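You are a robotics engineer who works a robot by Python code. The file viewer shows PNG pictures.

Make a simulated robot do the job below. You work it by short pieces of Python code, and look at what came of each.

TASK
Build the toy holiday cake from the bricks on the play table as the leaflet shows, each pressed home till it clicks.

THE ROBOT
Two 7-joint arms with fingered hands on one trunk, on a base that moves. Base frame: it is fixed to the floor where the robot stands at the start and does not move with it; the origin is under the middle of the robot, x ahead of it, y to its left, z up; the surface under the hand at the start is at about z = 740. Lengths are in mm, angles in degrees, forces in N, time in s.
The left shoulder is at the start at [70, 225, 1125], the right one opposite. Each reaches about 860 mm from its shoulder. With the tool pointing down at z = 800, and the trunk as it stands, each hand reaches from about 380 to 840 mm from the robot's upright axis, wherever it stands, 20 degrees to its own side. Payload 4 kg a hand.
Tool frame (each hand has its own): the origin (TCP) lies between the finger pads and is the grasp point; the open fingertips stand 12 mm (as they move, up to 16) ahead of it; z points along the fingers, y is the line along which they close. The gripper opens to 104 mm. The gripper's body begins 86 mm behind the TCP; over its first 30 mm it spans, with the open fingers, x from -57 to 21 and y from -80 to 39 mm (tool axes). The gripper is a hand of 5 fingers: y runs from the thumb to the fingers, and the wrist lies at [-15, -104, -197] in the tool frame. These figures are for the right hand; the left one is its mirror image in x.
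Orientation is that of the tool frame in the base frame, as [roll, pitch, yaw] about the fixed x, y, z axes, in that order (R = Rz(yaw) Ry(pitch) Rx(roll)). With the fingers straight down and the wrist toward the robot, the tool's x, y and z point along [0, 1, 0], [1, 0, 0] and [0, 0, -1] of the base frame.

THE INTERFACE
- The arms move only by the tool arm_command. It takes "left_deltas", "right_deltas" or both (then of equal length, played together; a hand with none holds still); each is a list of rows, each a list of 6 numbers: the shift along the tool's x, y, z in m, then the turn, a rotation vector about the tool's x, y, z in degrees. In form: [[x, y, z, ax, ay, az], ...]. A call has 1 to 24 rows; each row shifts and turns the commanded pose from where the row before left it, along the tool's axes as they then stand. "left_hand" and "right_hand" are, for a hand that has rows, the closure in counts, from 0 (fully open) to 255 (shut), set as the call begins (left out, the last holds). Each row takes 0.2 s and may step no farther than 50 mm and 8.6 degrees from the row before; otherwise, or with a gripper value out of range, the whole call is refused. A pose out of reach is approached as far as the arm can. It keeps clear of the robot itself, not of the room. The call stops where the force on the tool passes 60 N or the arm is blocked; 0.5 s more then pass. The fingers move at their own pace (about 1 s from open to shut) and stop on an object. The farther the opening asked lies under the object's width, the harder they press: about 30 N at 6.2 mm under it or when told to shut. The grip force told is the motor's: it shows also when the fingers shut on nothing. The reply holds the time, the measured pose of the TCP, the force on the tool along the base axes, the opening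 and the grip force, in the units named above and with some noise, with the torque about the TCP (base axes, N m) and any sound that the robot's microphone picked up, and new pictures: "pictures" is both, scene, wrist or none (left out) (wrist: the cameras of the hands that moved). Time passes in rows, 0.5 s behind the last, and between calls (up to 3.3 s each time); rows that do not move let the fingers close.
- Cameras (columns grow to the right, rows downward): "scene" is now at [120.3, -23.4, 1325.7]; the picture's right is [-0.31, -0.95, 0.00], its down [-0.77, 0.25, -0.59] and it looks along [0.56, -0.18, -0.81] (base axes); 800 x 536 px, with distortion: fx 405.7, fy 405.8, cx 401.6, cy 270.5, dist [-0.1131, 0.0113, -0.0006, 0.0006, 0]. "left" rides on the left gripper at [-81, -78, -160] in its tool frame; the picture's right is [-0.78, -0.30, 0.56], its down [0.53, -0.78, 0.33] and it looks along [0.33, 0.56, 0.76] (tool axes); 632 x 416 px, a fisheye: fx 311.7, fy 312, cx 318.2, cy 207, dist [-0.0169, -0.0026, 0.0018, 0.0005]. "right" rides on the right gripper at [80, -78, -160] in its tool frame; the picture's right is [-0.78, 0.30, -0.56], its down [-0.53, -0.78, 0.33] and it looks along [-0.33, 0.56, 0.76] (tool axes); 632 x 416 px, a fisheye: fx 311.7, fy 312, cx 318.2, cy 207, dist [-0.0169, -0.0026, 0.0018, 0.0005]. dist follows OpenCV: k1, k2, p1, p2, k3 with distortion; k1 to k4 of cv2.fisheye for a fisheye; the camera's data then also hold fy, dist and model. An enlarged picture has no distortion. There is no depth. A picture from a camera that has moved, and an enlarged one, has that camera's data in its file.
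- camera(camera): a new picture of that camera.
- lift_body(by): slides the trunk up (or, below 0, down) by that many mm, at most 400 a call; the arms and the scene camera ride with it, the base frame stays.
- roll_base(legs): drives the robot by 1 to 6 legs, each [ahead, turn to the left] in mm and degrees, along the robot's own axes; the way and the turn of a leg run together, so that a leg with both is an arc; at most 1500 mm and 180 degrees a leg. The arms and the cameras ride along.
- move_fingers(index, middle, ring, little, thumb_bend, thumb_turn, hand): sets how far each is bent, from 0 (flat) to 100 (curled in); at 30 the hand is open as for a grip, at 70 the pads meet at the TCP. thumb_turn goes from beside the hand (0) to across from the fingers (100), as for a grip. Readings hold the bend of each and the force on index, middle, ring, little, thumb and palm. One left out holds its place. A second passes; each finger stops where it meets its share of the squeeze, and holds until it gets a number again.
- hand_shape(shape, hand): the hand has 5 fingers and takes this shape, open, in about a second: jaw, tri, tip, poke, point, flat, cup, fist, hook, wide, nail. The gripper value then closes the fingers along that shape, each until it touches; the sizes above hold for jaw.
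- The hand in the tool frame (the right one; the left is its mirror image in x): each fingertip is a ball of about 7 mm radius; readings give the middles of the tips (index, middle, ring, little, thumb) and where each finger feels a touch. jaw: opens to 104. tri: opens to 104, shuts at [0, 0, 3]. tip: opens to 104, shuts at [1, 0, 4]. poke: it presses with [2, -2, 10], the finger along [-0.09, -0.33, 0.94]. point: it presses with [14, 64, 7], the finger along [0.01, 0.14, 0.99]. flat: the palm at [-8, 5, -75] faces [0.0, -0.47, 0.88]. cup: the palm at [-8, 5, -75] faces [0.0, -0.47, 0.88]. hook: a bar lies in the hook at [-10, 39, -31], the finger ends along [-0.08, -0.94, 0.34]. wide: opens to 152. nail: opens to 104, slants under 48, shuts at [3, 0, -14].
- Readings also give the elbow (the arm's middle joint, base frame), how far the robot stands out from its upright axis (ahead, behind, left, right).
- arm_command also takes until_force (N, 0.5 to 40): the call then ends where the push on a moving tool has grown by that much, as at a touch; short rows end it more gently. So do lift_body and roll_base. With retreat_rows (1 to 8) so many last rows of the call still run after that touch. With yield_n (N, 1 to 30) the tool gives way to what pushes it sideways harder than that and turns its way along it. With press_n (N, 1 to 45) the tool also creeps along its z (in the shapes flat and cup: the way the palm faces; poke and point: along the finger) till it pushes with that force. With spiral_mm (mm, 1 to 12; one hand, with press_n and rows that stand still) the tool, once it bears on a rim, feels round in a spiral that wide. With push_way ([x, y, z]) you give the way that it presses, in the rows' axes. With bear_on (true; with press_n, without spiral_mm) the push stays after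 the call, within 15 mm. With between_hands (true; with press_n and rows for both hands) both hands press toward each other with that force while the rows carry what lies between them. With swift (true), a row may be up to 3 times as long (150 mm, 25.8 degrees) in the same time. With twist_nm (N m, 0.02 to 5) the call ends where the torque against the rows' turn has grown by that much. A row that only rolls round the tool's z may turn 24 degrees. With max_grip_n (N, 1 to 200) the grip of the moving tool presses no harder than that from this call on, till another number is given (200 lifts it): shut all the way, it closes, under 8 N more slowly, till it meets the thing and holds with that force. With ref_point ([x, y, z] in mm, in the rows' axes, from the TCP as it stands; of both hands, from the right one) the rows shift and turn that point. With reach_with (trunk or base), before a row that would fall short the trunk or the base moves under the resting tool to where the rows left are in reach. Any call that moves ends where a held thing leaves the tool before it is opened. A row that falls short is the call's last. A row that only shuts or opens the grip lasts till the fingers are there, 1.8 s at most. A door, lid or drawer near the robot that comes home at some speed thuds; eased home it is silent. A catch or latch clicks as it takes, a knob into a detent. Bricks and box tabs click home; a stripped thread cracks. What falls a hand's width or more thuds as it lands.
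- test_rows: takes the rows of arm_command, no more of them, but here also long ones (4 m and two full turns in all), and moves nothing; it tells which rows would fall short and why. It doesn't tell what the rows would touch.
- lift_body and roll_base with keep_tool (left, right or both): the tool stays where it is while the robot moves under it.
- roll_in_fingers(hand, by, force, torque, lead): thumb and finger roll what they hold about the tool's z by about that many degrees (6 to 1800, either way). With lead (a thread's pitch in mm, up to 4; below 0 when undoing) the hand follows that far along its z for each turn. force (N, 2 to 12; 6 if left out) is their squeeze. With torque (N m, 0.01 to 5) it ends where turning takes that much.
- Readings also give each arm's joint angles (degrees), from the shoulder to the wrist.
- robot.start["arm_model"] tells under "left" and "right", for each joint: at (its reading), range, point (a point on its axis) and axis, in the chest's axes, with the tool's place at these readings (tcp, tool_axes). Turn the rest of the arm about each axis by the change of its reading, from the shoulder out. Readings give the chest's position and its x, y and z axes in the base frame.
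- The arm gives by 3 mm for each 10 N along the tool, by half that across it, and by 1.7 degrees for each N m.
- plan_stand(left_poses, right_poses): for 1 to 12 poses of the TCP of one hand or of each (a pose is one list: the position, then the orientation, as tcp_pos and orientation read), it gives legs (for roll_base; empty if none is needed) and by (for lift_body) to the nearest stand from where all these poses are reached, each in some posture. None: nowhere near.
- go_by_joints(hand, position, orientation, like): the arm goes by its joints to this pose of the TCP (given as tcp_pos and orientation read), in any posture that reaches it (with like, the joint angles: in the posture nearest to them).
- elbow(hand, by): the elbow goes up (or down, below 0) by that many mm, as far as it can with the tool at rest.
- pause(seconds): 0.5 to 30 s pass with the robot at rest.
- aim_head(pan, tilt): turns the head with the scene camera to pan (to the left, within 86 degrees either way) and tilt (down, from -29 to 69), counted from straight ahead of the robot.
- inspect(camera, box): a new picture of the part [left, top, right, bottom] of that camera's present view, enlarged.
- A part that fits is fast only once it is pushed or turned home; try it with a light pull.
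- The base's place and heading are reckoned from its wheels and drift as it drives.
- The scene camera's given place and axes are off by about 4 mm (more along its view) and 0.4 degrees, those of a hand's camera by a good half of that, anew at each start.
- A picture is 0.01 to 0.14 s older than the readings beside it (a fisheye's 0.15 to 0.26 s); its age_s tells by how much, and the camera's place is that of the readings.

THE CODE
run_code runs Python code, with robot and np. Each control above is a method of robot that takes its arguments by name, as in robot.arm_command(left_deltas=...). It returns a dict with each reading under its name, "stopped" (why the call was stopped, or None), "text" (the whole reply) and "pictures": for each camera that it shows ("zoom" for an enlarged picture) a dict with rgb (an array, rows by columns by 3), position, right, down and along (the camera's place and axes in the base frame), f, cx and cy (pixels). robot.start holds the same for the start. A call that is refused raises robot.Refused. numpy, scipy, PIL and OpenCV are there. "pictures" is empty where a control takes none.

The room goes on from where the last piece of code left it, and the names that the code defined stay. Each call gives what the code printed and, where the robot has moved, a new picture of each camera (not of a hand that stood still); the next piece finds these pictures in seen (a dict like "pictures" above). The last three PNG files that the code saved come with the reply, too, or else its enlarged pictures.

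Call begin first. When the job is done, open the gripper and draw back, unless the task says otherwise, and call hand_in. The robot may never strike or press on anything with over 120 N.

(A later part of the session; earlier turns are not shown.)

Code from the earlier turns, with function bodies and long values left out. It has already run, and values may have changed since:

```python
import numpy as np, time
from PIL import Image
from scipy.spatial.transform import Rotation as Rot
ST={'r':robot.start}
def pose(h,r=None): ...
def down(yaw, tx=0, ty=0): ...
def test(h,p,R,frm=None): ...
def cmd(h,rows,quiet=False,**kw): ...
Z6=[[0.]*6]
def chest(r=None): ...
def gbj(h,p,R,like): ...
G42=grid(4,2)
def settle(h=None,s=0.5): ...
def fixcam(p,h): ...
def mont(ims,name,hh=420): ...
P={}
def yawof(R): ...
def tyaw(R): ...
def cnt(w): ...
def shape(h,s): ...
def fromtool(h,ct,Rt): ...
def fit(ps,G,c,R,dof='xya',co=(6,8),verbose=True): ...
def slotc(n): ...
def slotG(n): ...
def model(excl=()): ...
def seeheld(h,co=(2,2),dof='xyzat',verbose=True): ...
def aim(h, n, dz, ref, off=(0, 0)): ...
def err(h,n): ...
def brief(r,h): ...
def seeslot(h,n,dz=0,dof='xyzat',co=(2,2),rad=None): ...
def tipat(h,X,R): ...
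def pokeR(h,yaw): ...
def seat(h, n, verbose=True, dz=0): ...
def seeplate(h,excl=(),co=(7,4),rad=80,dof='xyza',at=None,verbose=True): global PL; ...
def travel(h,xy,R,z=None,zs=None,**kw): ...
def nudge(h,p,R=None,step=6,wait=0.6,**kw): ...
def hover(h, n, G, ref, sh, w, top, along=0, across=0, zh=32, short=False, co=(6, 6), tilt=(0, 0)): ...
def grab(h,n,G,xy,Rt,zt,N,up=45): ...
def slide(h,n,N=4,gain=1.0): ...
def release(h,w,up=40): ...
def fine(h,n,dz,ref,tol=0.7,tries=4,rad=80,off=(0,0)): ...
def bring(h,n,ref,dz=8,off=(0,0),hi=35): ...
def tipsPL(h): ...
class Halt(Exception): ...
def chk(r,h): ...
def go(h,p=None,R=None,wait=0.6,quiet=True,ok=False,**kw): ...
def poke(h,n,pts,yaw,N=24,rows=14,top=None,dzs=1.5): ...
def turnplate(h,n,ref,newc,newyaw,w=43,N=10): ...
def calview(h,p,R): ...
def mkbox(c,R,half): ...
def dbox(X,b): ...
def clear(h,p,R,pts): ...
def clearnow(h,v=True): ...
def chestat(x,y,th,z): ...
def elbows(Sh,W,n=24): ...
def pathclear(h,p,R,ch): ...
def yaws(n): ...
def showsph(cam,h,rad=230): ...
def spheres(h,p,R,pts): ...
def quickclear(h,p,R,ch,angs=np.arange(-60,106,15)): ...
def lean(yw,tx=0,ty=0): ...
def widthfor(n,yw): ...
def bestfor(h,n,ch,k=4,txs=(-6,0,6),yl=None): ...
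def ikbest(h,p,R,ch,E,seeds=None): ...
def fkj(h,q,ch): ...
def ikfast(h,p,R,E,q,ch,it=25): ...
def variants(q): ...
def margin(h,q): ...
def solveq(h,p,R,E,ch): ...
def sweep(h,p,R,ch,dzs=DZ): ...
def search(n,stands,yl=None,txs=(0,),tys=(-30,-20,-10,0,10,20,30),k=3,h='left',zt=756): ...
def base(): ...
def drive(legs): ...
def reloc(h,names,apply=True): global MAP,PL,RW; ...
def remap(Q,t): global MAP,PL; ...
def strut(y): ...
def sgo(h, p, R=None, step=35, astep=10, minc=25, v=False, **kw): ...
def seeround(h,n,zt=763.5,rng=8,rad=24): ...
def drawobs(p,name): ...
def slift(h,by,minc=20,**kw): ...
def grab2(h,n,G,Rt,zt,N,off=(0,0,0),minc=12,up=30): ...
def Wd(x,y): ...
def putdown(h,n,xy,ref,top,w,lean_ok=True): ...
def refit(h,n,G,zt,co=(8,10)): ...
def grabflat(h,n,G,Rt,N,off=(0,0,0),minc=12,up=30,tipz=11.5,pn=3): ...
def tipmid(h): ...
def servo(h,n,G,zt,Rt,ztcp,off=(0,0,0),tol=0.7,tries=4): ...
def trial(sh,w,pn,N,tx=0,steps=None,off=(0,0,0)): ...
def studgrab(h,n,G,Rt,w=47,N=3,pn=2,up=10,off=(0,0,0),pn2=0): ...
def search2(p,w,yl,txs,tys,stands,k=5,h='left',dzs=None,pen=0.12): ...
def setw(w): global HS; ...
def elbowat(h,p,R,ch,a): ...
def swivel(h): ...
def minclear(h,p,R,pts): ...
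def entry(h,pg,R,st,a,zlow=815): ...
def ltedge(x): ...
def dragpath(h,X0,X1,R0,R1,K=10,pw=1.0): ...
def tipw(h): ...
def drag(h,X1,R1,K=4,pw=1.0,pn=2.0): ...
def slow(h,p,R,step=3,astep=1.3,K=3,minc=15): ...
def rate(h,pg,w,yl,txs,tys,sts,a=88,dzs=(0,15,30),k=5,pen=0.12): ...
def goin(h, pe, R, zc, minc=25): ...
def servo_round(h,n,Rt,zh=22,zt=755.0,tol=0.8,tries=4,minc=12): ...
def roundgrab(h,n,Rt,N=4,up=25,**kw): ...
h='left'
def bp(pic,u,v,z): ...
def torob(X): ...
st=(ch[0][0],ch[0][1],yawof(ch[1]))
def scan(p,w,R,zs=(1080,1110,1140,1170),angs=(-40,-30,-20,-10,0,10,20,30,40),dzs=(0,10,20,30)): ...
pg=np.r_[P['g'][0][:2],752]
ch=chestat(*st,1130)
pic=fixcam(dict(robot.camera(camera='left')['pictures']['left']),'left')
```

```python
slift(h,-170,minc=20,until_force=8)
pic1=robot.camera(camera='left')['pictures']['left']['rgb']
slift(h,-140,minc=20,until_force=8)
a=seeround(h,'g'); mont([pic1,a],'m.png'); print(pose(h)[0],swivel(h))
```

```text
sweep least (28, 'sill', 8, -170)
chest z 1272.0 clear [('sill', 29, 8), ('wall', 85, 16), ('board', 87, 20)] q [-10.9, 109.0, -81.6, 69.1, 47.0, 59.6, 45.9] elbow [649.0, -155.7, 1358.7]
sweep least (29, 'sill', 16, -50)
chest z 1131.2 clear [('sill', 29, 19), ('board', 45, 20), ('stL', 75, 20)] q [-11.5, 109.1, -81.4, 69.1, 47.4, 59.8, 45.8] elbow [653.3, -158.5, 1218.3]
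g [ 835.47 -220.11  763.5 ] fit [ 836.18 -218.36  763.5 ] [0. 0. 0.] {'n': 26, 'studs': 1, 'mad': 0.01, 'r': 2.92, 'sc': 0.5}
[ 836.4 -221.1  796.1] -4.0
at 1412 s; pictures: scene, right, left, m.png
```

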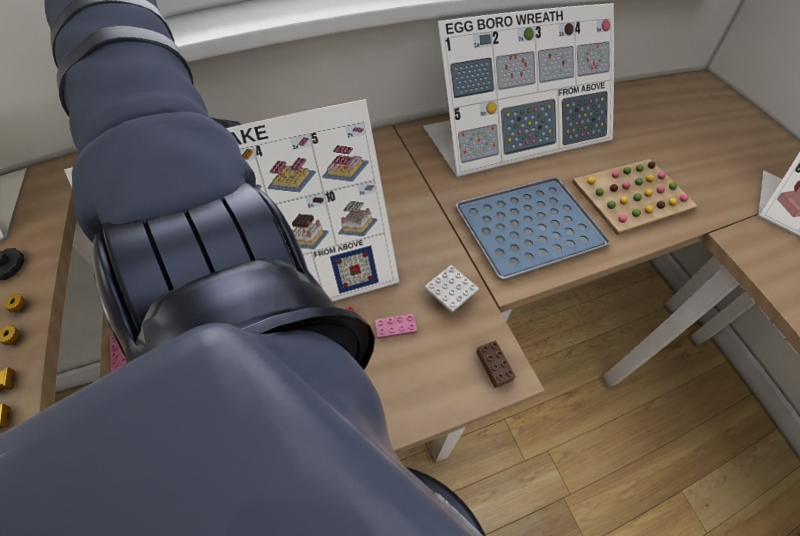

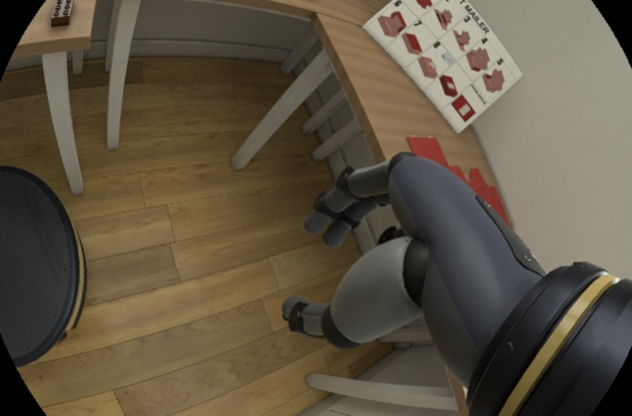

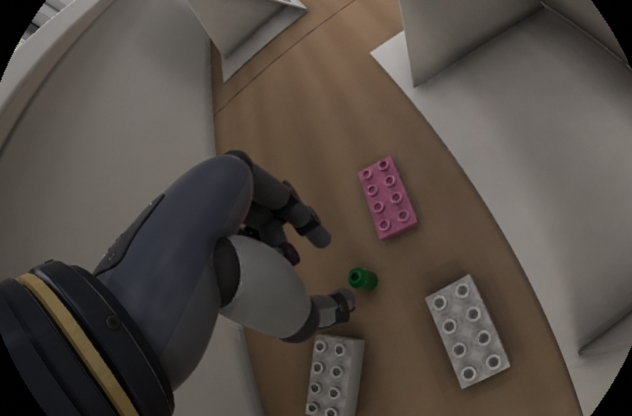

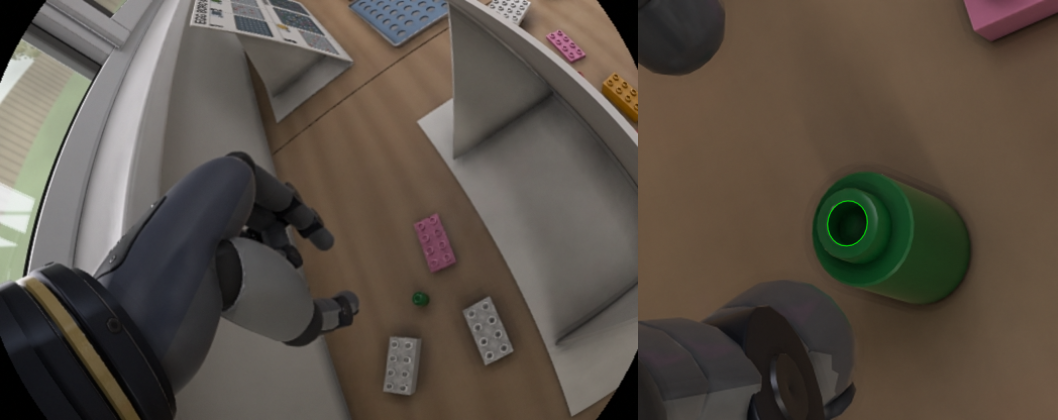

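```python
for n,zt in [('w4',763.5),('p4',750.7),('w3',763.5)]:
    try: refit(h,n,G42,zt,co=(6,4))
    except Halt as e: print(n,e)
setw(28); Rt=down(-95); ims=roundgrab(h,'g',Rt,zt=758.0); mont(list(ims),'m.png')
```

```text
fit [ 789.47 -146.69  763.59] [ 0.    0.   83.97] {'n': 196, 'studs': 8, 'mad': 0.02, 'r': 2.91, 'sc': 0.5}
fit [ 789.58 -266.78  750.77] [ 0.    0.   78.16] {'n': 196, 'studs': 8, 'mad': 0.02, 'r': 2.9, 'sc': 0.5}
fit [ 889.81 -162.45  763.98] [ 0.    0.   56.41] {'n': 196, 'studs': 8, 'mad': 0.03, 'r': 2.89, 'sc': 0.5}
fit [ 836.18 -218.33  763.5 ] [0. 0. 0.] {'n': 26, 'studs': 1, 'mad': 0.0, 'r': 2.92, 'sc': 0.5}
least 33 clear [('sill', 33, 19), ('board', 52, 20), ('stL', 69, 20)] q [-11.5, 106.8, -81.0, 67.7, 47.0, 58.8, 44.9] elbow [653.6, -154.5, 1205.7]
fit [ 835.05 -219.3   763.5 ] [0. 0. 0.] {'n': 26, 'studs': 1, 'mad': 0.01, 'r': 2.91, 'sc': 0.5}
fit [ 835.35 -219.52  763.5 ] [0. 0. 0.] {'n': 26, 'studs': 1, 'mad': 0.01, 'r': 2.93, 'sc': 0.5}
fit [ 836.13 -220.42  763.5 ] [0. 0. 0.] {'n': 26, 'studs': 1, 'mad': 0.0, 'r': 2.92, 'sc': 0.5}
off [0.59 0.44 0.15]
clear [('board', 39, 25), ('sill', 42, 19), ('stL', 62, 20)] q [-11.4, 103.6, -80.2, 65.6, 46.6, 57.5, 44.7] elbow [657.8, -148.7, 1187.2]
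fit [ 835.66 -220.07  763.5 ] [0. 0. 0.] {'n': 26, 'studs': 1, 'mad': 0.02, 'r': 2.91, 'sc': 0.5}
low off [-1.08 -0.31  0.  ]
l t=1420.5 p=[836.6, -220.3, 757.8] F=[-0.5, 0.0, 0.1] w=5.8 gf=4.1 ff=[5.2, 0.1, 0.0, 0.1, 4.9, 0.0] {'left_mean force': [-0.16, 0.0, 0.1], 'left_touch': [[-1.0, 6.2, 5.6], None, None, None, [-0.6, -10.1, 2.9]], 'stops so far': 4}
l t=1424.1 p=[834.4, -221.2, 784.0] F=[-0.3, 0.2, -0.1] w=5.8 gf=4.0 ff=[5.0, 0.0, 0.0, 0.0, 4.9, 0.1] {'left_mean force': [0.0, 0.09, 0.14], 'left_touch': [[-0.5, 5.9, 4.8], None, None, None, [-0.8, -10.0, 3.2]], 'stops so far': 4}
clear [('sill', 34, 19), ('board', 48, 20), ('stL', 69, 20)] q [-11.0, 107.7, -81.3, 68.8, 47.3, 58.4, 45.0] elbow [655.3, -154.8, 1210.0]
held in tool [-1.6  -2.98 -5.7 ] rpy [0. 0. 0.] (1, 0.03)
at 1424 s; pictures: scene, left, m.png
```

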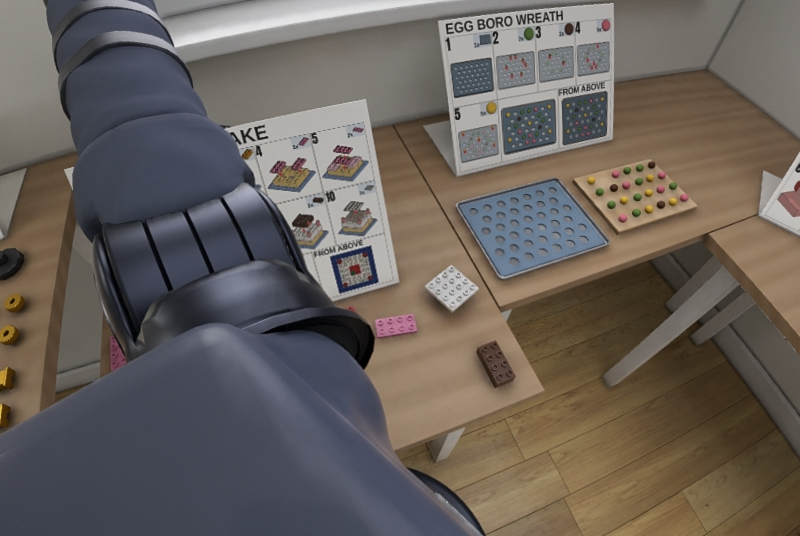

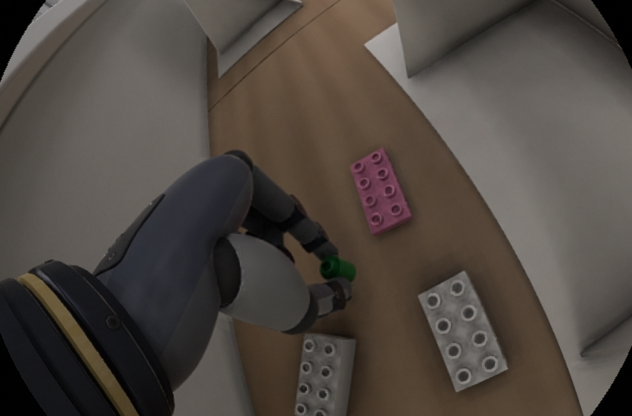

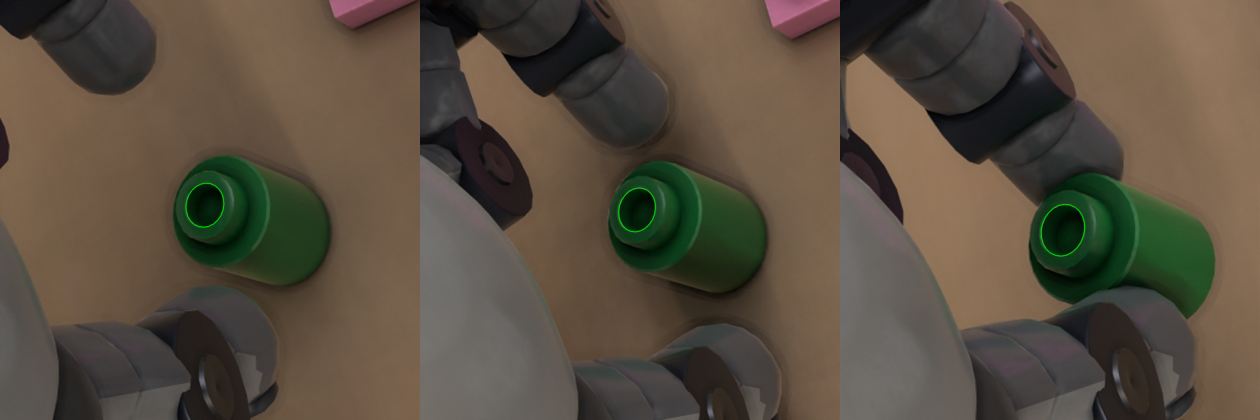

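```python
setw(8)
slift(h,1440-chest()[0][2],minc=20,until_force=8)
sgo(h,[720,-340,1100],down(-95),step=60,astep=15)
sgo(h,[580,-470,1050],down(-85),step=70,astep=15)
sgo(h,[545,-465,880],down(-75),step=70,astep=15)
a=putdown(h,'g',np.array([540,-462.]),-75,763.5,30); print(P['g'][0]); mont([a],'m.png')
```

```text
sweep least (28, 'board', 20, 51)
chest z 1438.8 clear [('wall', 86, 8), ('sill', 97, 1), ('board', 153, 1)] q [-11.3, 107.9, -81.2, 68.9, 47.5, 58.6, 45.0] elbow [654.6, -153.6, 1518.0]
least 85 clear [('board', 85, 1), ('stR', 160, 1), ('sill', 182, 11)] q [-6.8, 118.1, -66.3, 101.2, 50.6, 30.1, 39.4] elbow [632.7, -166.6, 1574.4]
least 57 clear [('board', 89, 1), ('stR', 163, 1), ('egg', 170, 9)] q [56.9, 93.9, -98.7, 119.1, 26.6, -25.1, 61.3] elbow [662.8, -133.4, 1435.6]
least 45 clear [('board', 45, 11), ('stR', 85, 17), ('egg', 178, 8)] q [40.4, 69.2, -104.6, 99.9, -17.7, -35.5, 114.1] elbow [646.2, -225.6, 1328.7]
least 46 clear [('board', 46, 11), ('stR', 86, 17), ('egg', 176, 8)] q [40.7, 69.1, -104.6, 99.6, -16.7, -35.1, 113.9] elbow [646.8, -223.8, 1331.6]
least 15 clear [('board', 15, 16), ('stR', 48, 18), ('egg', 176, 8)] q [31.9, 57.3, -101.4, 80.8, -28.6, -30.7, 126.1] elbow [612.5, -245.8, 1273.5]
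held in tool [-1.43 -3.22 -5.7 ] rpy [ 0.11  0.09 19.4 ] (1, 0.01)
l t=1464.2 p=[542.5, -464.6, 757.2] F=[0.2, 0.6, 0.4] w=7.4 gf=4.2 ff=[5.3, 0.0, 0.0, 0.0, 5.2, 0.0] STOP=stopped in row 13 (left hand): the force on the tool changed by as much as was asked; the  {'left_touch': [[-0.1, 5.0, 5.5], None, None, None, [-1.4, -10.3, 3.0]], 'stops so far': 4}
put at [ 540.3  -461.86  762.91]
fit [ 539.89 -460.72  763.5 ] [0. 0. 0.] {'n': 26, 'studs': 1, 'mad': 0.01, 'r': 2.92, 'sc': 0.5}
[ 539.89 -460.72  763.5 ]
at 1468 s; pictures: scene, right, left, m.png
```

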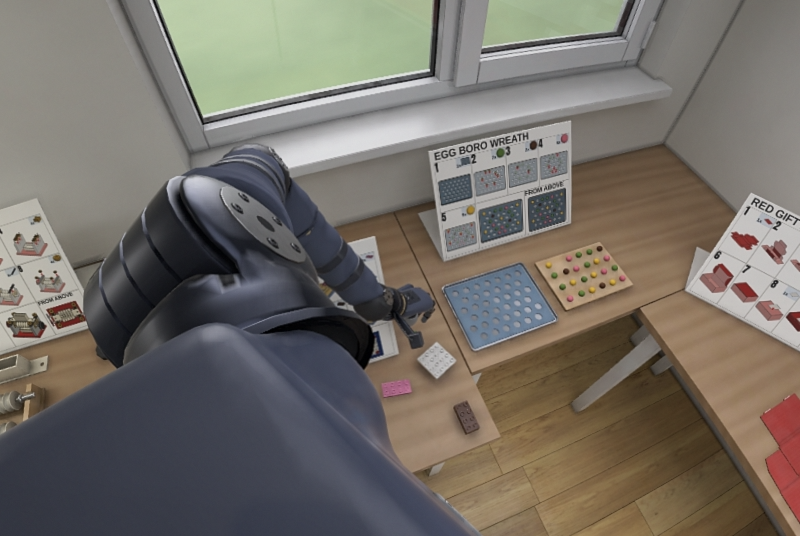

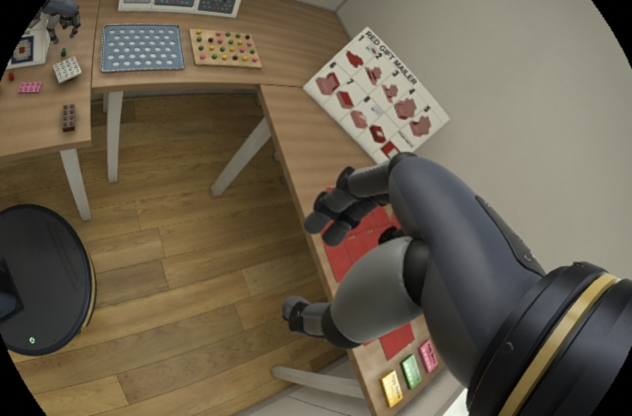

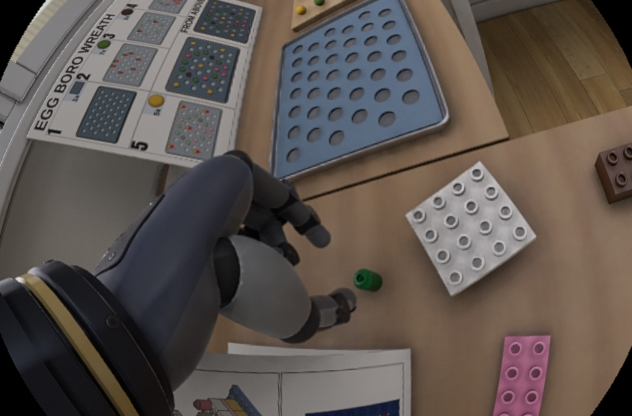

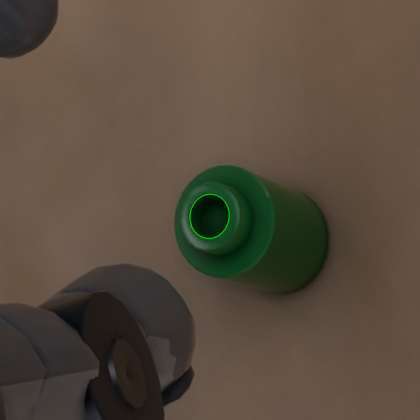

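```python
pm,Rm=pose(h); sgo(h,[pm[0]-15,pm[1]-5,900],Rm,step=40,minc=10)
sgo(h,[560,-470,1060],down(-90),step=80,astep=15)
shape(h,'tri'); cmd(h,Z6,grip=cnt(76),quiet=True); settle(); print(ST['r'][h+'_fingertips'])
y0=yawof(P['w4'][1]); pg=np.r_[P['w4'][0][:2],759.3]
for R in [lean(y0-180,0,-15),lean(y0-180,0,-20),lean(y0-180,0,-25),lean(y0,0,15),lean(y0,0,20)]:
    print(round(tyaw(R)),np.round(R[:,2],2)); scan(pg,76,R,zs=(1100,1140),angs=(-20,-10,0,10,20))
```

```text
least 33 clear [('board', 62, 11), ('stR', 108, 17), ('egg', 183, 8)] q [40.0, 70.4, -102.0, 104.4, -13.0, -37.7, 108.7] elbow [643.9, -215.1, 1339.2]
least 78 clear [('board', 107, 1), ('stR', 173, 1), ('egg', 184, 10)] q [53.9, 94.3, -94.8, 121.1, 31.3, -24.1, 53.9] elbow [659.9, -129.0, 1441.3]
[[-8.9, 45.0, 4.0], [9.2, 44.2, 4.8], [26.0, -6.8, -55.3], [35.3, -8.4, -62.3], [0.5, -46.7, 3.9]]
-96 [-0.26  0.03 -0.97]
1100  -20:24bo25[-21,103,-88] -10:23bo25[0,104,-100] 0:20bo25[20,105,-110] 10:16bo25[36,107,-118] 20:10bo25[50,109,-122]
1140  -20:26bo25[-32,97,-77] -10:26bo25[4,97,-103] 0:24bo25[33,99,-123] 10:20bo25[52,102,-133] 20:14bo25[65,106,-137]
-96 [-0.34  0.04 -0.94]
1100  -20:18bo26[-26,100,-84] -10:19bo26[-0,100,-100] 0:18bo26[23,102,-113] 10:14bo26[41,104,-122] 20:8bo26[55,106,-127]
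1140  -20:20bo26[-50,94,-59] -10:21bo26[7,94,-107] 0:20bo26[47,96,-138] 10:17bo26[-] 20:12bo26[-]
-96 [-0.42  0.04 -0.91]
1100  -20:10bo26[-35,96,-74] -10:10bo26[1,96,-101] 0:8bo26[31,98,-122] 10:4bo26[51,100,-132] 20:-1bo26[65,103,-137]
1140  -20:9bo26[-] -10:9bo26[-4,89,-98] 0:8bo26[-] 10:4bo26[-] 20:0bo26[-]
84 [-0.26  0.03 -0.97]
1100  -20:25bo24[-53,127,-51] -10:28bo24[-44,123,-51] 0:29bo24[-35,119,-52] 10:28bo24[-23,115,-54] 20:26bo24[-9,111,-59]
1140  -20:29bo24[-] -10:32bo24[-53,119,-43] 0:33bo24[-44,114,-44] 10:33bo24[-32,110,-47] 20:30bo24[-16,106,-54]
84 [-0.34  0.04 -0.94]
1100  -20:31bo25[-56,125,-49] -10:34bo24[-47,121,-49] 0:35wa20[-38,117,-49] 10:35bo24[-27,113,-51] 20:32bo25[-13,109,-56]
1140  -20:35wa20[-] -10:35wa20[-57,117,-40] 0:35wa20[-48,113,-40] 10:35wa20[-37,108,-42] 20:35wa20[-22,104,-48]
at 1477 s; pictures: scene, left
```

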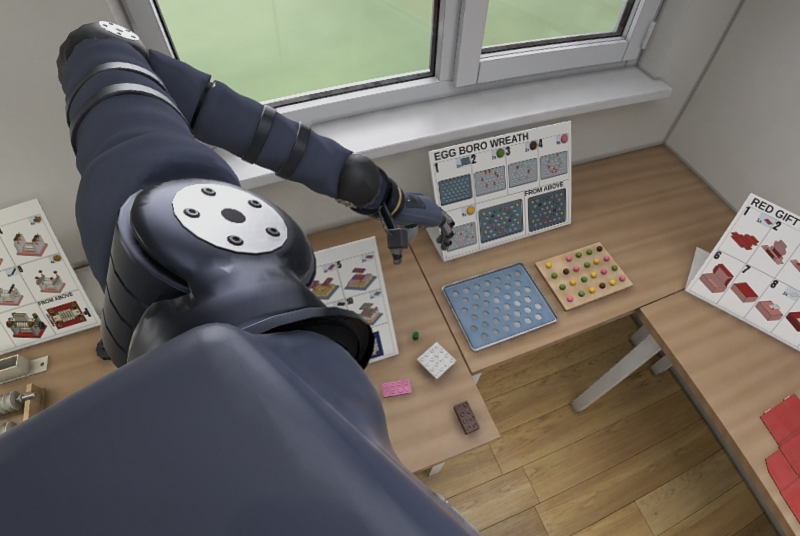

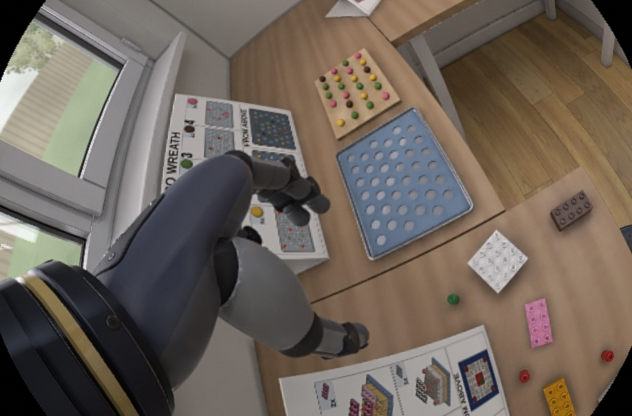

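```python
for R in [lean(y0-180,0,-8),lean(y0-180,0,-12)]:
    print(round(tyaw(R)),np.round(R[:,2],2)); scan(pg,76,R,zs=(1110,1140,1160),angs=(-20,-10,0,10,20))
def pathscan(poses,zc,a=0,K=6):
    ch=chestat(*st,zc)
    for (p0,R0),(p1,R1) in zip(poses[:-1],poses[1:]):
        rv=Rot.from_matrix(R0.T@R1).as_rotvec(); s=''
        for k in range(K+1):
            p=np.array(p0)+(np.array(p1)-p0)*k/K; R=R0@Rot.from_rotvec(rv*k/K).as_matrix(); pts=elbowat(h,p,R,ch,a)
            if pts is None: s+=' far'; continue
            m=minclear(h,p,R,pts); s+=f' {m[0]:.0f}{m[1][:2]}{m[2]}'
        print(s)
setw(76); ch=chestat(*st,1135)
p=np.array([838,-190,795.]); R=down(-95); pts=elbowat(h,p,R,ch,0); print(min(minclear(h,p+[0,0,dz],R,pts+[0,0,dz]) for dz in range(0,301,15)))
pathscan([(p,R),(pg+[0,0,28],lean(y0-180,0,-12)),(pg,lean(y0-180,0,-12))],1135)
```

```text
-96 [-0.14  0.01 -0.99]
1110  -20:18bo20[-19,106,-90] -10:18bo20[1,106,-101] 0:18bo20[19,108,-110] 10:18bo20[35,110,-117] 20:13bo24[48,113,-121]
1140  -20:18bo20[-23,101,-86] -10:18bo20[3,102,-103] 0:18bo20[26,103,-117] 10:18bo20[44,106,-125] 20:15bo24[57,109,-130]
1160  -20:18bo20[-29,98,-80] -10:18bo20[6,99,-106] 0:18bo20[34,101,-124] 10:18bo20[52,104,-134] 20:17bo24[65,108,-138]
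-96 [-0.21  0.02 -0.98]
1110  -20:25bo25[-21,104,-88] -10:24bo25[1,104,-101] 0:22bo25[20,105,-111] 10:18bo25[37,108,-119] 20:12bo25[51,110,-123]
1140  -20:27bo20[-27,99,-82] -10:27bo20[3,99,-103] 0:25bo25[29,101,-120] 10:21bo25[48,104,-129] 20:16bo25[61,107,-133]
1160  -20:27bo20[-37,96,-72] -10:27bo20[7,96,-107] 0:26bo25[40,99,-130] 10:22bo25[58,102,-140] 20:17bo25[-]
(np.float64(28.9), 'board', 20)
 31si19 33si19 35si19 35bo20 32bo20 30bo20 28bo20
 28bo20 30bo20 32bo20 34bo20 31bo25 28bo25 25bo25
at 1477 s; pictures: none, as the robot has not moved
```

```python
def enter(xy,R,zt=797,zc=1140,minc=20):
    ch=chest()[0][2]; z=zt+ch-zc
    sgo(h,[700,-330,max(z,1100)+15],down(-95),step=70,astep=15)
    sgo(h,[xy[0],xy[1],z],R,step=50,astep=15); print('swivel',swivel(h))
    if abs(swivel(h))>18: raise Halt('elbow')
    slift(h,zc-chest()[0][2],minc=minc,until_force=8)
enter([838,-190],down(-95))
Rt=lean(y0-180,0,-12)
sgo(h,pg+[0,0,28],Rt,step=20,astep=5,minc=15,until_force=4); print(swivel(h))
a=servo(h,'w4',G42,763.5,Rt,785); mont([a],'m.png'); print(tipmid(h))
```

```text
least 75 clear [('board', 93, 1), ('stR', 173, 0), ('sill', 209, 11)] q [70.0, 120.6, -104.7, 107.6, 128.6, -28.7, -58.7] elbow [599.6, 0.0, 1482.6]
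least 85 clear [('wall', 86, 8), ('sill', 99, 1), ('board', 156, 1)] q [88.9, 120.8, -116.5, 67.7, 142.8, -58.6, -90.9] elbow [595.7, 8.9, 1423.7]
swivel 66.0
Traceback (most recent call last):
  File "code155", line 7, in <module>
    enter([838,-190],down(-95))
    ~~~~~^^^^^^^^^^^^^^^^^^^^^^
  File "code155", line 5, in enter
    if abs(swivel(h))>18: raise Halt('elbow')
                          ^^^^^^^^^^^^^^^^^^^
Halt: elbow
at 1486 s; pictures: scene, left
```

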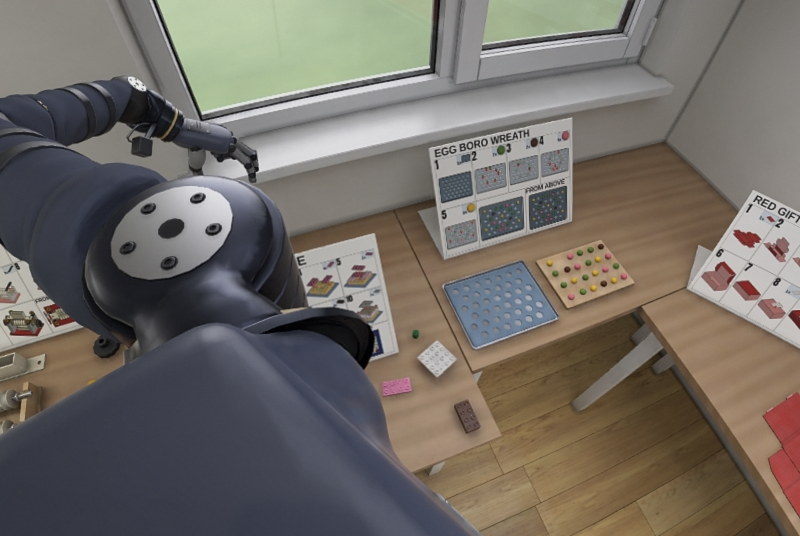

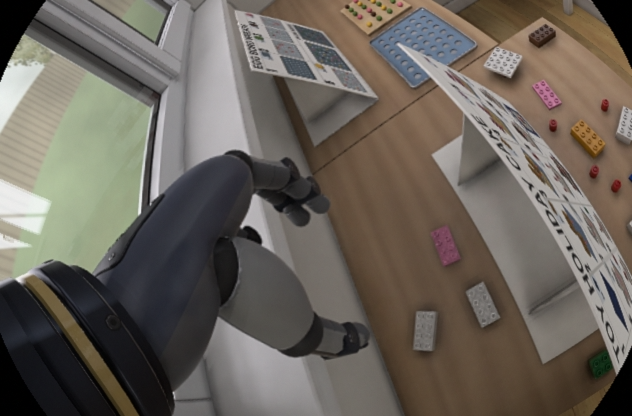

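```python
pf=np.array([730,-300,1190.]); Rf=down(-95)
sgo(h,pf,Rf,step=70)
ch=chest(); qs=solveq(h,pf,Rf,elbowat(h,pf,Rf,ch,0)[3],ch); print([np.round(q) for q in qs])
qq=[q for q in qs if q[5]>0 and q[2]<0][0]
gbj(h,pf,Rf,qq); settle(); print(swivel(h)); clearnow(h)
```

```text
least 117 clear [('board', 173, 1), ('wall', 186, 8), ('sill', 235, 1)] q [68.9, 128.5, -93.6, 105.0, 133.3, -43.0, -61.4] elbow [569.9, 27.2, 1504.2]
[array([-11., 134., -75., 105.,  55.,  47.,  41.]), array([ -11.,  134.,  -75.,  105., -125.,  -47., -139.])]
l t=1493.0 p=[730.0, -300.3, 1191.1] F=[-0.6, 0.1, -0.6] w=74.8 gf=0.0 ff=[0.0, 0.1, 0.0, 0.0, 0.0, 0.2] {'stops so far': 4}
[-8.1, 133.8, -75.2, 104.7, 52.1, 45.5, 42.2] [587.9, -183.9, 1649.6]
2.0
clear [('board', 174, 1), ('wall', 183, 16), ('sill', 234, 1)] q [-8.1, 133.8, -75.2, 104.7, 52.2, 45.5, 42.2] elbow [587.9, -183.9, 1649.6]
at 1493 s; pictures: scene, left
```

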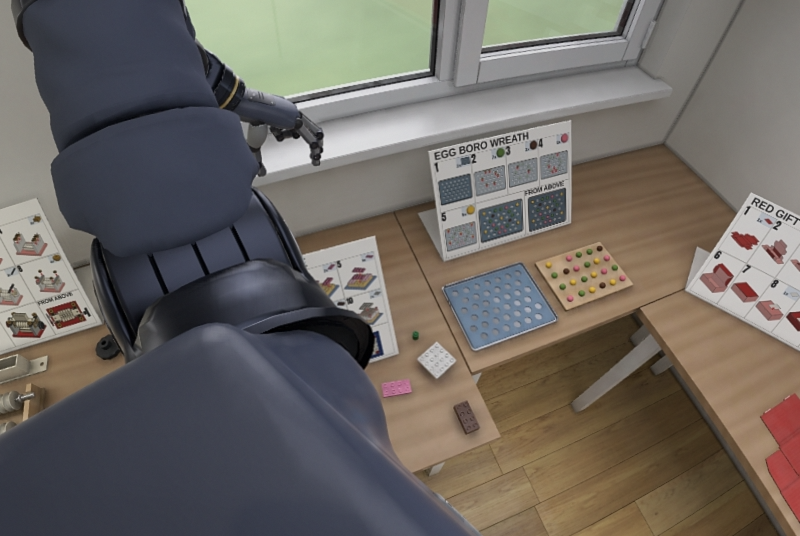

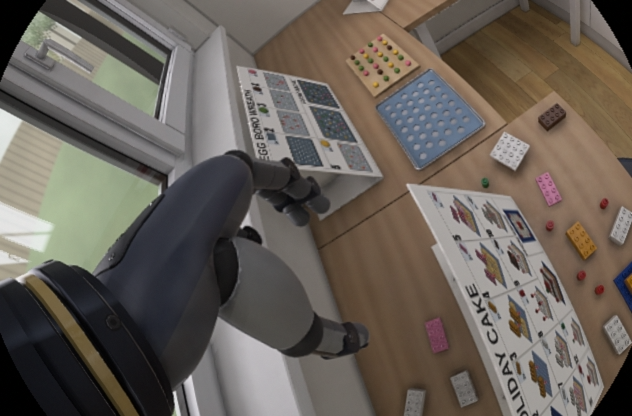

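```python
def enter(xy,R,zt=797,zc=1140,minc=20,sw=(-25,14)):
    ch=chest()[0][2]; z=zt+ch-zc
    sgo(h,[xy[0],xy[1],z],R,step=50,astep=15); print('swivel',swivel(h))
    if not sw[0]<=swivel(h)<=sw[1]: raise Halt('elbow')
    slift(h,zc-chest()[0][2],minc=minc,until_force=8)
enter([838,-190],down(-95))
Rt=lean(y0-180,0,-12)
sgo(h,pg+[0,0,28],Rt,step=20,astep=5,minc=15,until_force=4); print(swivel(h))
a=servo(h,'w4',G42,763.5,Rt,785); mont([a],'m.png'); print(tipmid(h))
```

```text
least 86 clear [('wall', 86, 16), ('sill', 98, 1), ('board', 155, 1)] q [-9.0, 107.3, -88.2, 66.8, 49.4, 62.9, 42.5] elbow [653.4, -150.6, 1514.7]
swivel -8.0
sweep least (29, 'board', 20, -258)
chest z 1141.1 clear [('sill', 32, 19), ('board', 40, 20), ('stL', 69, 20)] q [-9.6, 107.0, -87.9, 66.5, 49.7, 63.0, 42.4] elbow [649.6, -147.9, 1216.5]
least 28 clear [('board', 29, 20), ('sill', 45, 19), ('stL', 54, 1)] q [-11.5, 102.7, -93.5, 63.1, 47.5, 74.9, 46.6] elbow [656.8, -146.7, 1193.5]
-16.0
fit [ 789.56 -147.38  763.63] [ 0.    0.   84.03] {'n': 196, 'studs': 8, 'mad': 0.02, 'r': 2.9, 'sc': 0.5}
  servo [ 3.66 -2.36 -1.47]
fit [ 789.51 -147.08  763.54] [ 0.    0.   83.92] {'n': 196, 'studs': 8, 'mad': 0.02, 'r': 2.91, 'sc': 0.5}
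  servo [-0.39  0.44 -0.16]
[-4.2  -0.85  3.95]
at 1524 s; pictures: scene, right, left, m.png
```

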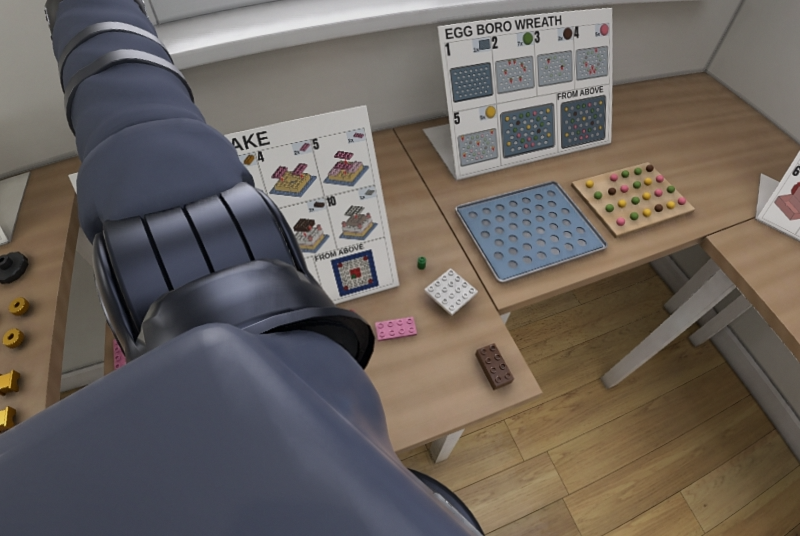

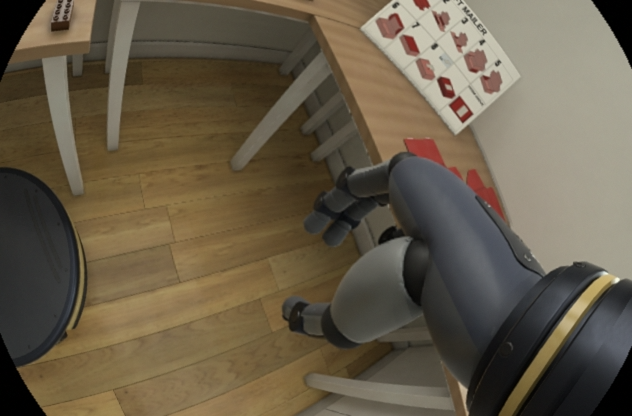

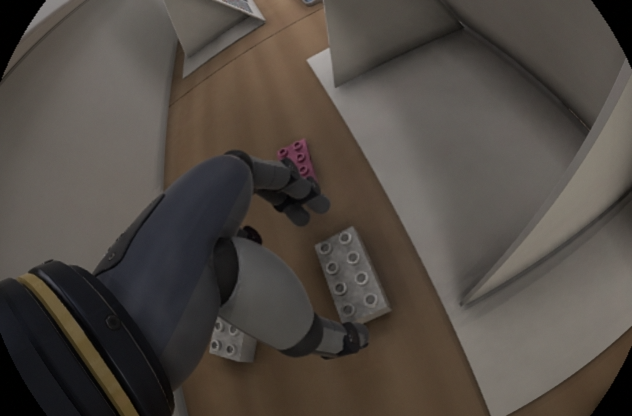

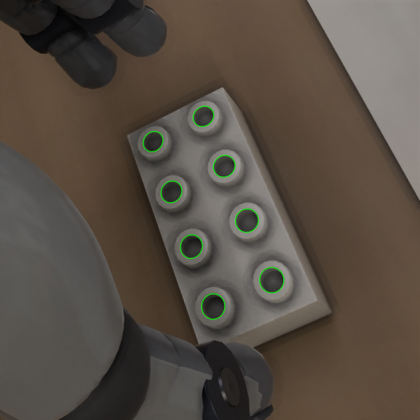

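```python
a=grab2(h,'w4',G42,Rt,757.0,12,off=(0.5,0.85,0),up=30); mont([a],'m.png'); clearnow(h); print(swivel(h))
```

```text
least 36 clear [('board', 35, 20), ('sill', 48, 19), ('stL', 49, 1)] q [-11.3, 100.9, -92.7, 62.1, 47.0, 73.6, 46.7] elbow [661.0, -145.6, 1183.4]
l t=1528.7 p=[789.6, -146.0, 755.3] F=[0.6, 0.1, -0.4] w=57.8 gf=12.0 ff=[6.1, 5.0, 0.0, 0.0, 11.1, 0.0] {'left_mean force': [0.04, 0.12, -0.02], 'left_touch': [[-8.6, 31.1, 3.9], [9.3, 31.0, 3.5], None, None, [0.3, -32.9, 3.4]], 'stops so far': 4}
clear [('board', 24, 25), ('stL', 43, 1), ('sill', 58, 19)] q [-11.3, 97.9, -92.6, 59.2, 47.0, 73.4, 46.8] elbow [658.4, -139.0, 1164.6]
l t=1530.8 p=[789.4, -148.5, 784.2] F=[-1.2, 0.7, -1.2] w=57.7 gf=12.6 ff=[6.2, 5.4, 0.1, 0.0, 11.7, 0.0] {'left_mean force': [0.05, 0.32, 0.33], 'left_touch': [[-8.6, 30.3, 3.9], [9.5, 31.1, 4.0], None, None, [0.1, -32.8, 3.1]], 'stops so far': 4}
held in tool [-1.73 -1.72 -8.56] rpy [-0.67  0.04 82.91] (8, 0.01)
clear [('board', 30, 20), ('sill', 45, 19), ('stL', 53, 1)] q [-11.5, 102.6, -93.3, 63.1, 47.4, 74.6, 46.7] elbow [659.0, -146.1, 1192.8]
-16.0
at 1531 s; pictures: scene, left, m.png
```

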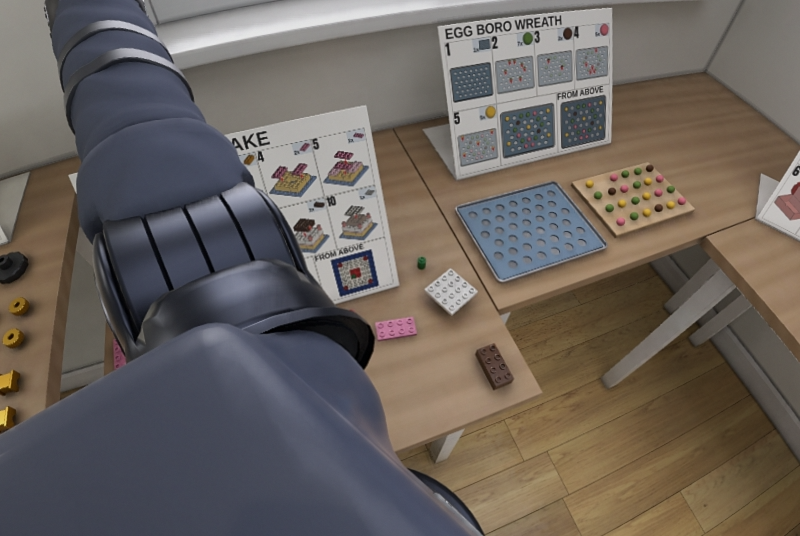

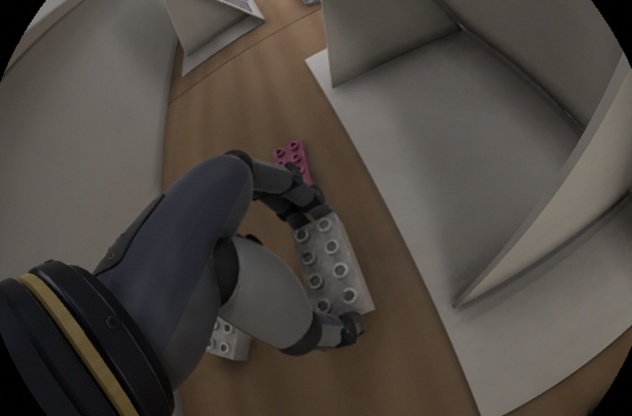

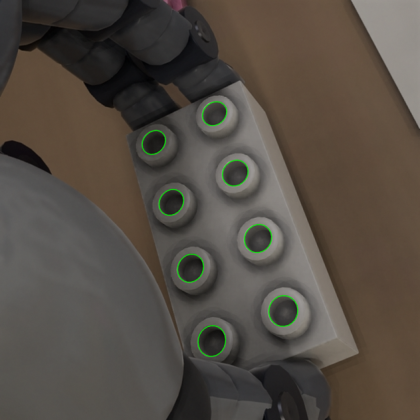

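```python
sgo(h,[838,-190,800],down(-95),step=20,astep=5,minc=15)
slift(h,1440-chest()[0][2],minc=20,until_force=8)
sgo(h,[720,-340,1105],down(-95),step=60,astep=15)
sgo(h,[560,-470,1060],down(-92),step=70,astep=15)
sgo(h,[400,-420,900],lean(-95,0,-12),step=70,astep=15)
print(test(h,[325,-370,757],lean(-95,0,-12))['text'][:200])
```

```text
least 30 clear [('sill', 32, 19), ('board', 40, 20), ('stL', 70, 20)] q [-8.6, 107.1, -88.6, 66.5, 50.1, 63.5, 42.4] elbow [651.4, -147.3, 1221.5]
sweep least (28, 'board', 20, 41)
chest z 1438.5 clear [('wall', 86, 8), ('sill', 100, 1), ('board', 157, 1)] q [-9.6, 107.4, -88.2, 66.6, 50.7, 63.9, 42.2] elbow [652.1, -151.2, 1514.5]
least 93 clear [('board', 93, 1), ('stR', 173, 1), ('sill', 187, 11)] q [-7.4, 119.6, -66.4, 101.7, 51.3, 31.3, 39.6] elbow [627.6, -167.6, 1581.3]
least 66 clear [('board', 100, 1), ('stR', 152, 1), ('egg', 173, 0)] q [42.0, 95.2, -83.0, 120.9, 35.1, -21.6, 49.6] elbow [658.9, -133.4, 1448.4]
least 116 clear [('stR', 139, 17), ('board', 144, 11), ('stL', 279, 23)] q [23.5, 68.7, -90.1, 111.3, -24.6, -26.0, 103.8] elbow [641.4, -195.2, 1310.4]
every row is in reach
left fingertips at the last pose, as now bent (base frame): [[311.0, -402.0, 755.0], [328.0, -405.0, 751.0], [362.0, -367.0, 816.0], [375.0, -366.0, 818.0], [326.0, -330.0, 754.0
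at 1568 s; pictures: scene, right, left
```

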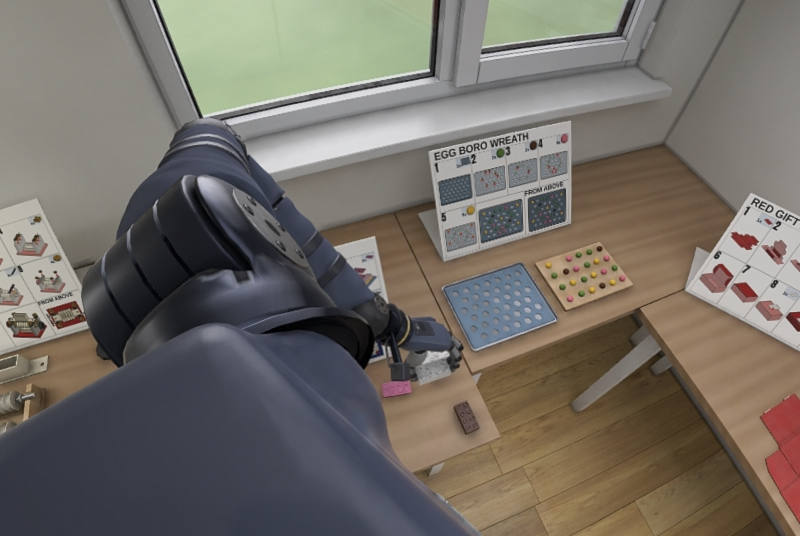

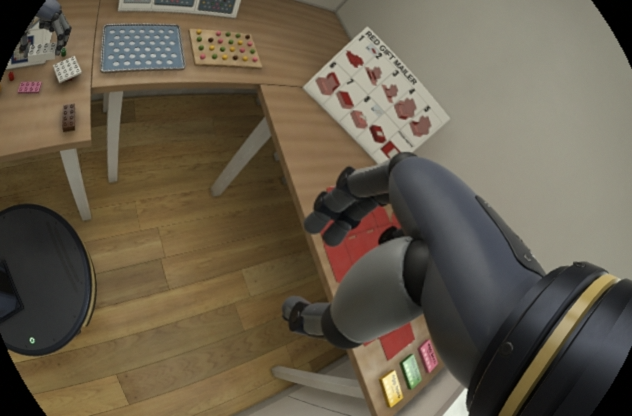

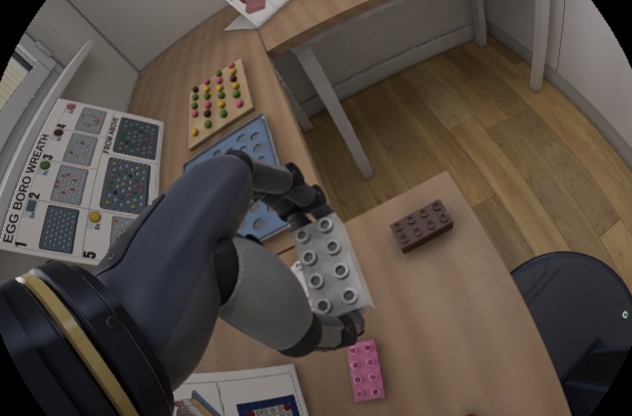

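```python
a=putdown(h,'w4',np.array([322,-378.]),-93,763.5,76); print(P['w4'][0],yawof(P['w4'][1])); mont([a],'m.png')
y0=yawof(P['w3'][1]); pg=np.r_[P['w3'][0][:2],758]
for R,w in [(lean(y0-90,0,0),43),(lean(y0-90,0,-10),43),(lean(y0-90,0,10),43),(lean(y0-180,0,20),76),(lean(y0-180,0,25),76),(lean(y0-180,0,30),76)]:
    print(round(tyaw(R)),np.round(R[:,2],2)); scan(pg,w,R,zs=(1110,1140,1170),angs=(-30,-20,-10,0,10,20))
```

```text
least 198 clear [('board', 199, 26), ('stR', 199, 16), ('stL', 272, 25)] q [16.5, 62.3, -92.1, 118.4, -30.8, -41.3, 105.4] elbow [619.4, -191.4, 1273.8]
least 159 clear [('board', 159, 11), ('stR', 163, 23), ('stL', 219, 25)] q [10.3, 49.8, -88.6, 94.2, -43.8, -32.6, 117.6] elbow [576.1, -192.6, 1213.1]
held in tool [-1.9  -2.09 -8.33] rpy [-0.43 -0.81 85.99] (8, 0.01)
l t=1577.5 p=[322.9, -380.8, 754.4] F=[-0.3, 0.6, 0.0] w=56.9 gf=11.8 ff=[6.3, 5.2, 0.1, 0.1, 11.6, 0.1] STOP=stopped in row 13 (left hand): the force on the tool changed by as much as was asked; the  {'left_touch': [[-9.3, 30.3, 4.5], [8.9, 30.6, 4.2], None, None, [-0.1, -33.1, 3.3]], 'stops so far': 4}
put at [ 323.07 -378.63  762.92]
fit [ 323.22 -378.59  763.5 ] [ 0.    0.   85.77] {'n': 195, 'studs': 8, 'mad': 0.03, 'r': 2.89, 'sc': 0.5}
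[ 323.22 -378.59  763.5 ] 85.76983171997227
-34 [ 0. -0. -1.]
1110  -30:17bo24[-45,114,-73] -20:19bo24[-29,112,-79] -10:19bo24[-12,112,-87] 0:17bo24[5,112,-95] 10:13bo24[21,113,-103] 20:8bo24[37,115,-109]
1140  -30:20bo24[-52,111,-65] -20:22bo24[-34,108,-74] -10:22bo24[-15,107,-85] 0:20bo24[6,107,-97] 10:16bo24[26,109,-107] 20:11bo24[43,111,-116]
1170  -30:22bo24[-] -20:24bo24[-43,104,-65] -10:24bo24[-19,103,-80] 0:22bo24[9,103,-99] 10:19bo24[33,104,-115] 20:14bo24[52,107,-125]
-34 [-0.1  -0.14 -0.98]
1110  -30:21bo25[-42,109,-76] -20:22bo24[-24,108,-85] -10:20bo24[-5,108,-95] 0:18bo24[14,109,-105] 10:14bo24[30,111,-112] 20:8bo24[45,113,-117]
1140  -30:24bo24[-51,105,-67] -20:24bo24[-29,104,-79] -10:23bo24[-5,103,-95] 0:20bo24[18,104,-109] 10:16bo24[37,107,-119] 20:11bo24[53,110,-125]
1170  -30:25bo24[-] -20:25bo24[-40,99,-69] -10:24bo24[-5,98,-94] 0:22bo24[27,100,-118] 10:18bo24[49,103,-131] 20:13bo24[64,107,-137]
-34 [ 0.1   0.14 -0.98]
1110  -30:11bo24[-48,118,-68] -20:13bo23[-34,116,-73] -10:12bo23[-19,115,-80] 0:10bo23[-2,114,-87] 10:8bo23[14,114,-95] 20:4bo23[30,115,-103]
1140  -30:14bo24[-54,115,-62] -20:15bo23[-40,112,-68] -10:14bo23[-22,110,-76] 0:12bo23[-3,109,-87] 10:10bo23[17,110,-98] 20:6bo23[35,111,-108]
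1170  -30:16bo23[-] -20:16bo23[-48,109,-60] -10:16bo23[-28,106,-71] 0:14bo23[-4,105,-86] 10:12bo23[21,105,-102] 20:8bo23[43,107,-116]
-124 [ 0.28 -0.19 -0.94]
1110  -30:7si19[-] -20:7si19[-30,95,-80] -10:7si19[9,96,-109] 0:7si19[37,97,-128] 10:7si19[55,100,-136] 20:7si19[68,103,-139]
1140  -30:7si19[-] -20:7si19[-] -10:7si19[-] 0:7si19[-] 10:7si19[-] 20:7si19[-]
1170  far far far far far far
-124 [ 0.35 -0.23 -0.91]
1110  -30:14bo26[-53,97,-66] -20:16bo26[-20,96,-90] -10:17bo26[13,97,-113] 0:15bo26[37,99,-128] 10:12bo26[54,102,-135] 20:7bo26[66,105,-137]
1140  -30:15bo26[-] -20:17bo26[-47,92,-61] -10:17bo26[-] 0:16bo26[-] 10:13bo26[-] 20:8bo26[-]
1170  -30:13bo26[-] -20:14bo26[5,86,-114] -10:15bo26[-36,86,-64] 0:14bo26[-59,83,-31] 10:11bo26[-] 20:7bo26[-]
-124 [ 0.42 -0.28 -0.87]
1110  -30:11bo26[-47,98,-72] -20:13bo26[-13,97,-97] -10:14bo26[18,98,-118] 0:12bo26[40,101,-130] 10:9bo26[54,104,-136] 20:3bo26[66,107,-137]
1140  -30:12bo26[-] -20:14bo26[-21,92,-88] -10:15bo26[-] 0:14bo26[-] 10:10bo26[-] 20:5bo26[-]
1170  -30:10bo26[-] -20:12bo26[-2,87,-107] -10:13bo26[-55,86,-45] 0:12bo26[-] 10:9bo26[-] 20:5bo26[-]
at 1581 s; pictures: scene, left, m.png
```

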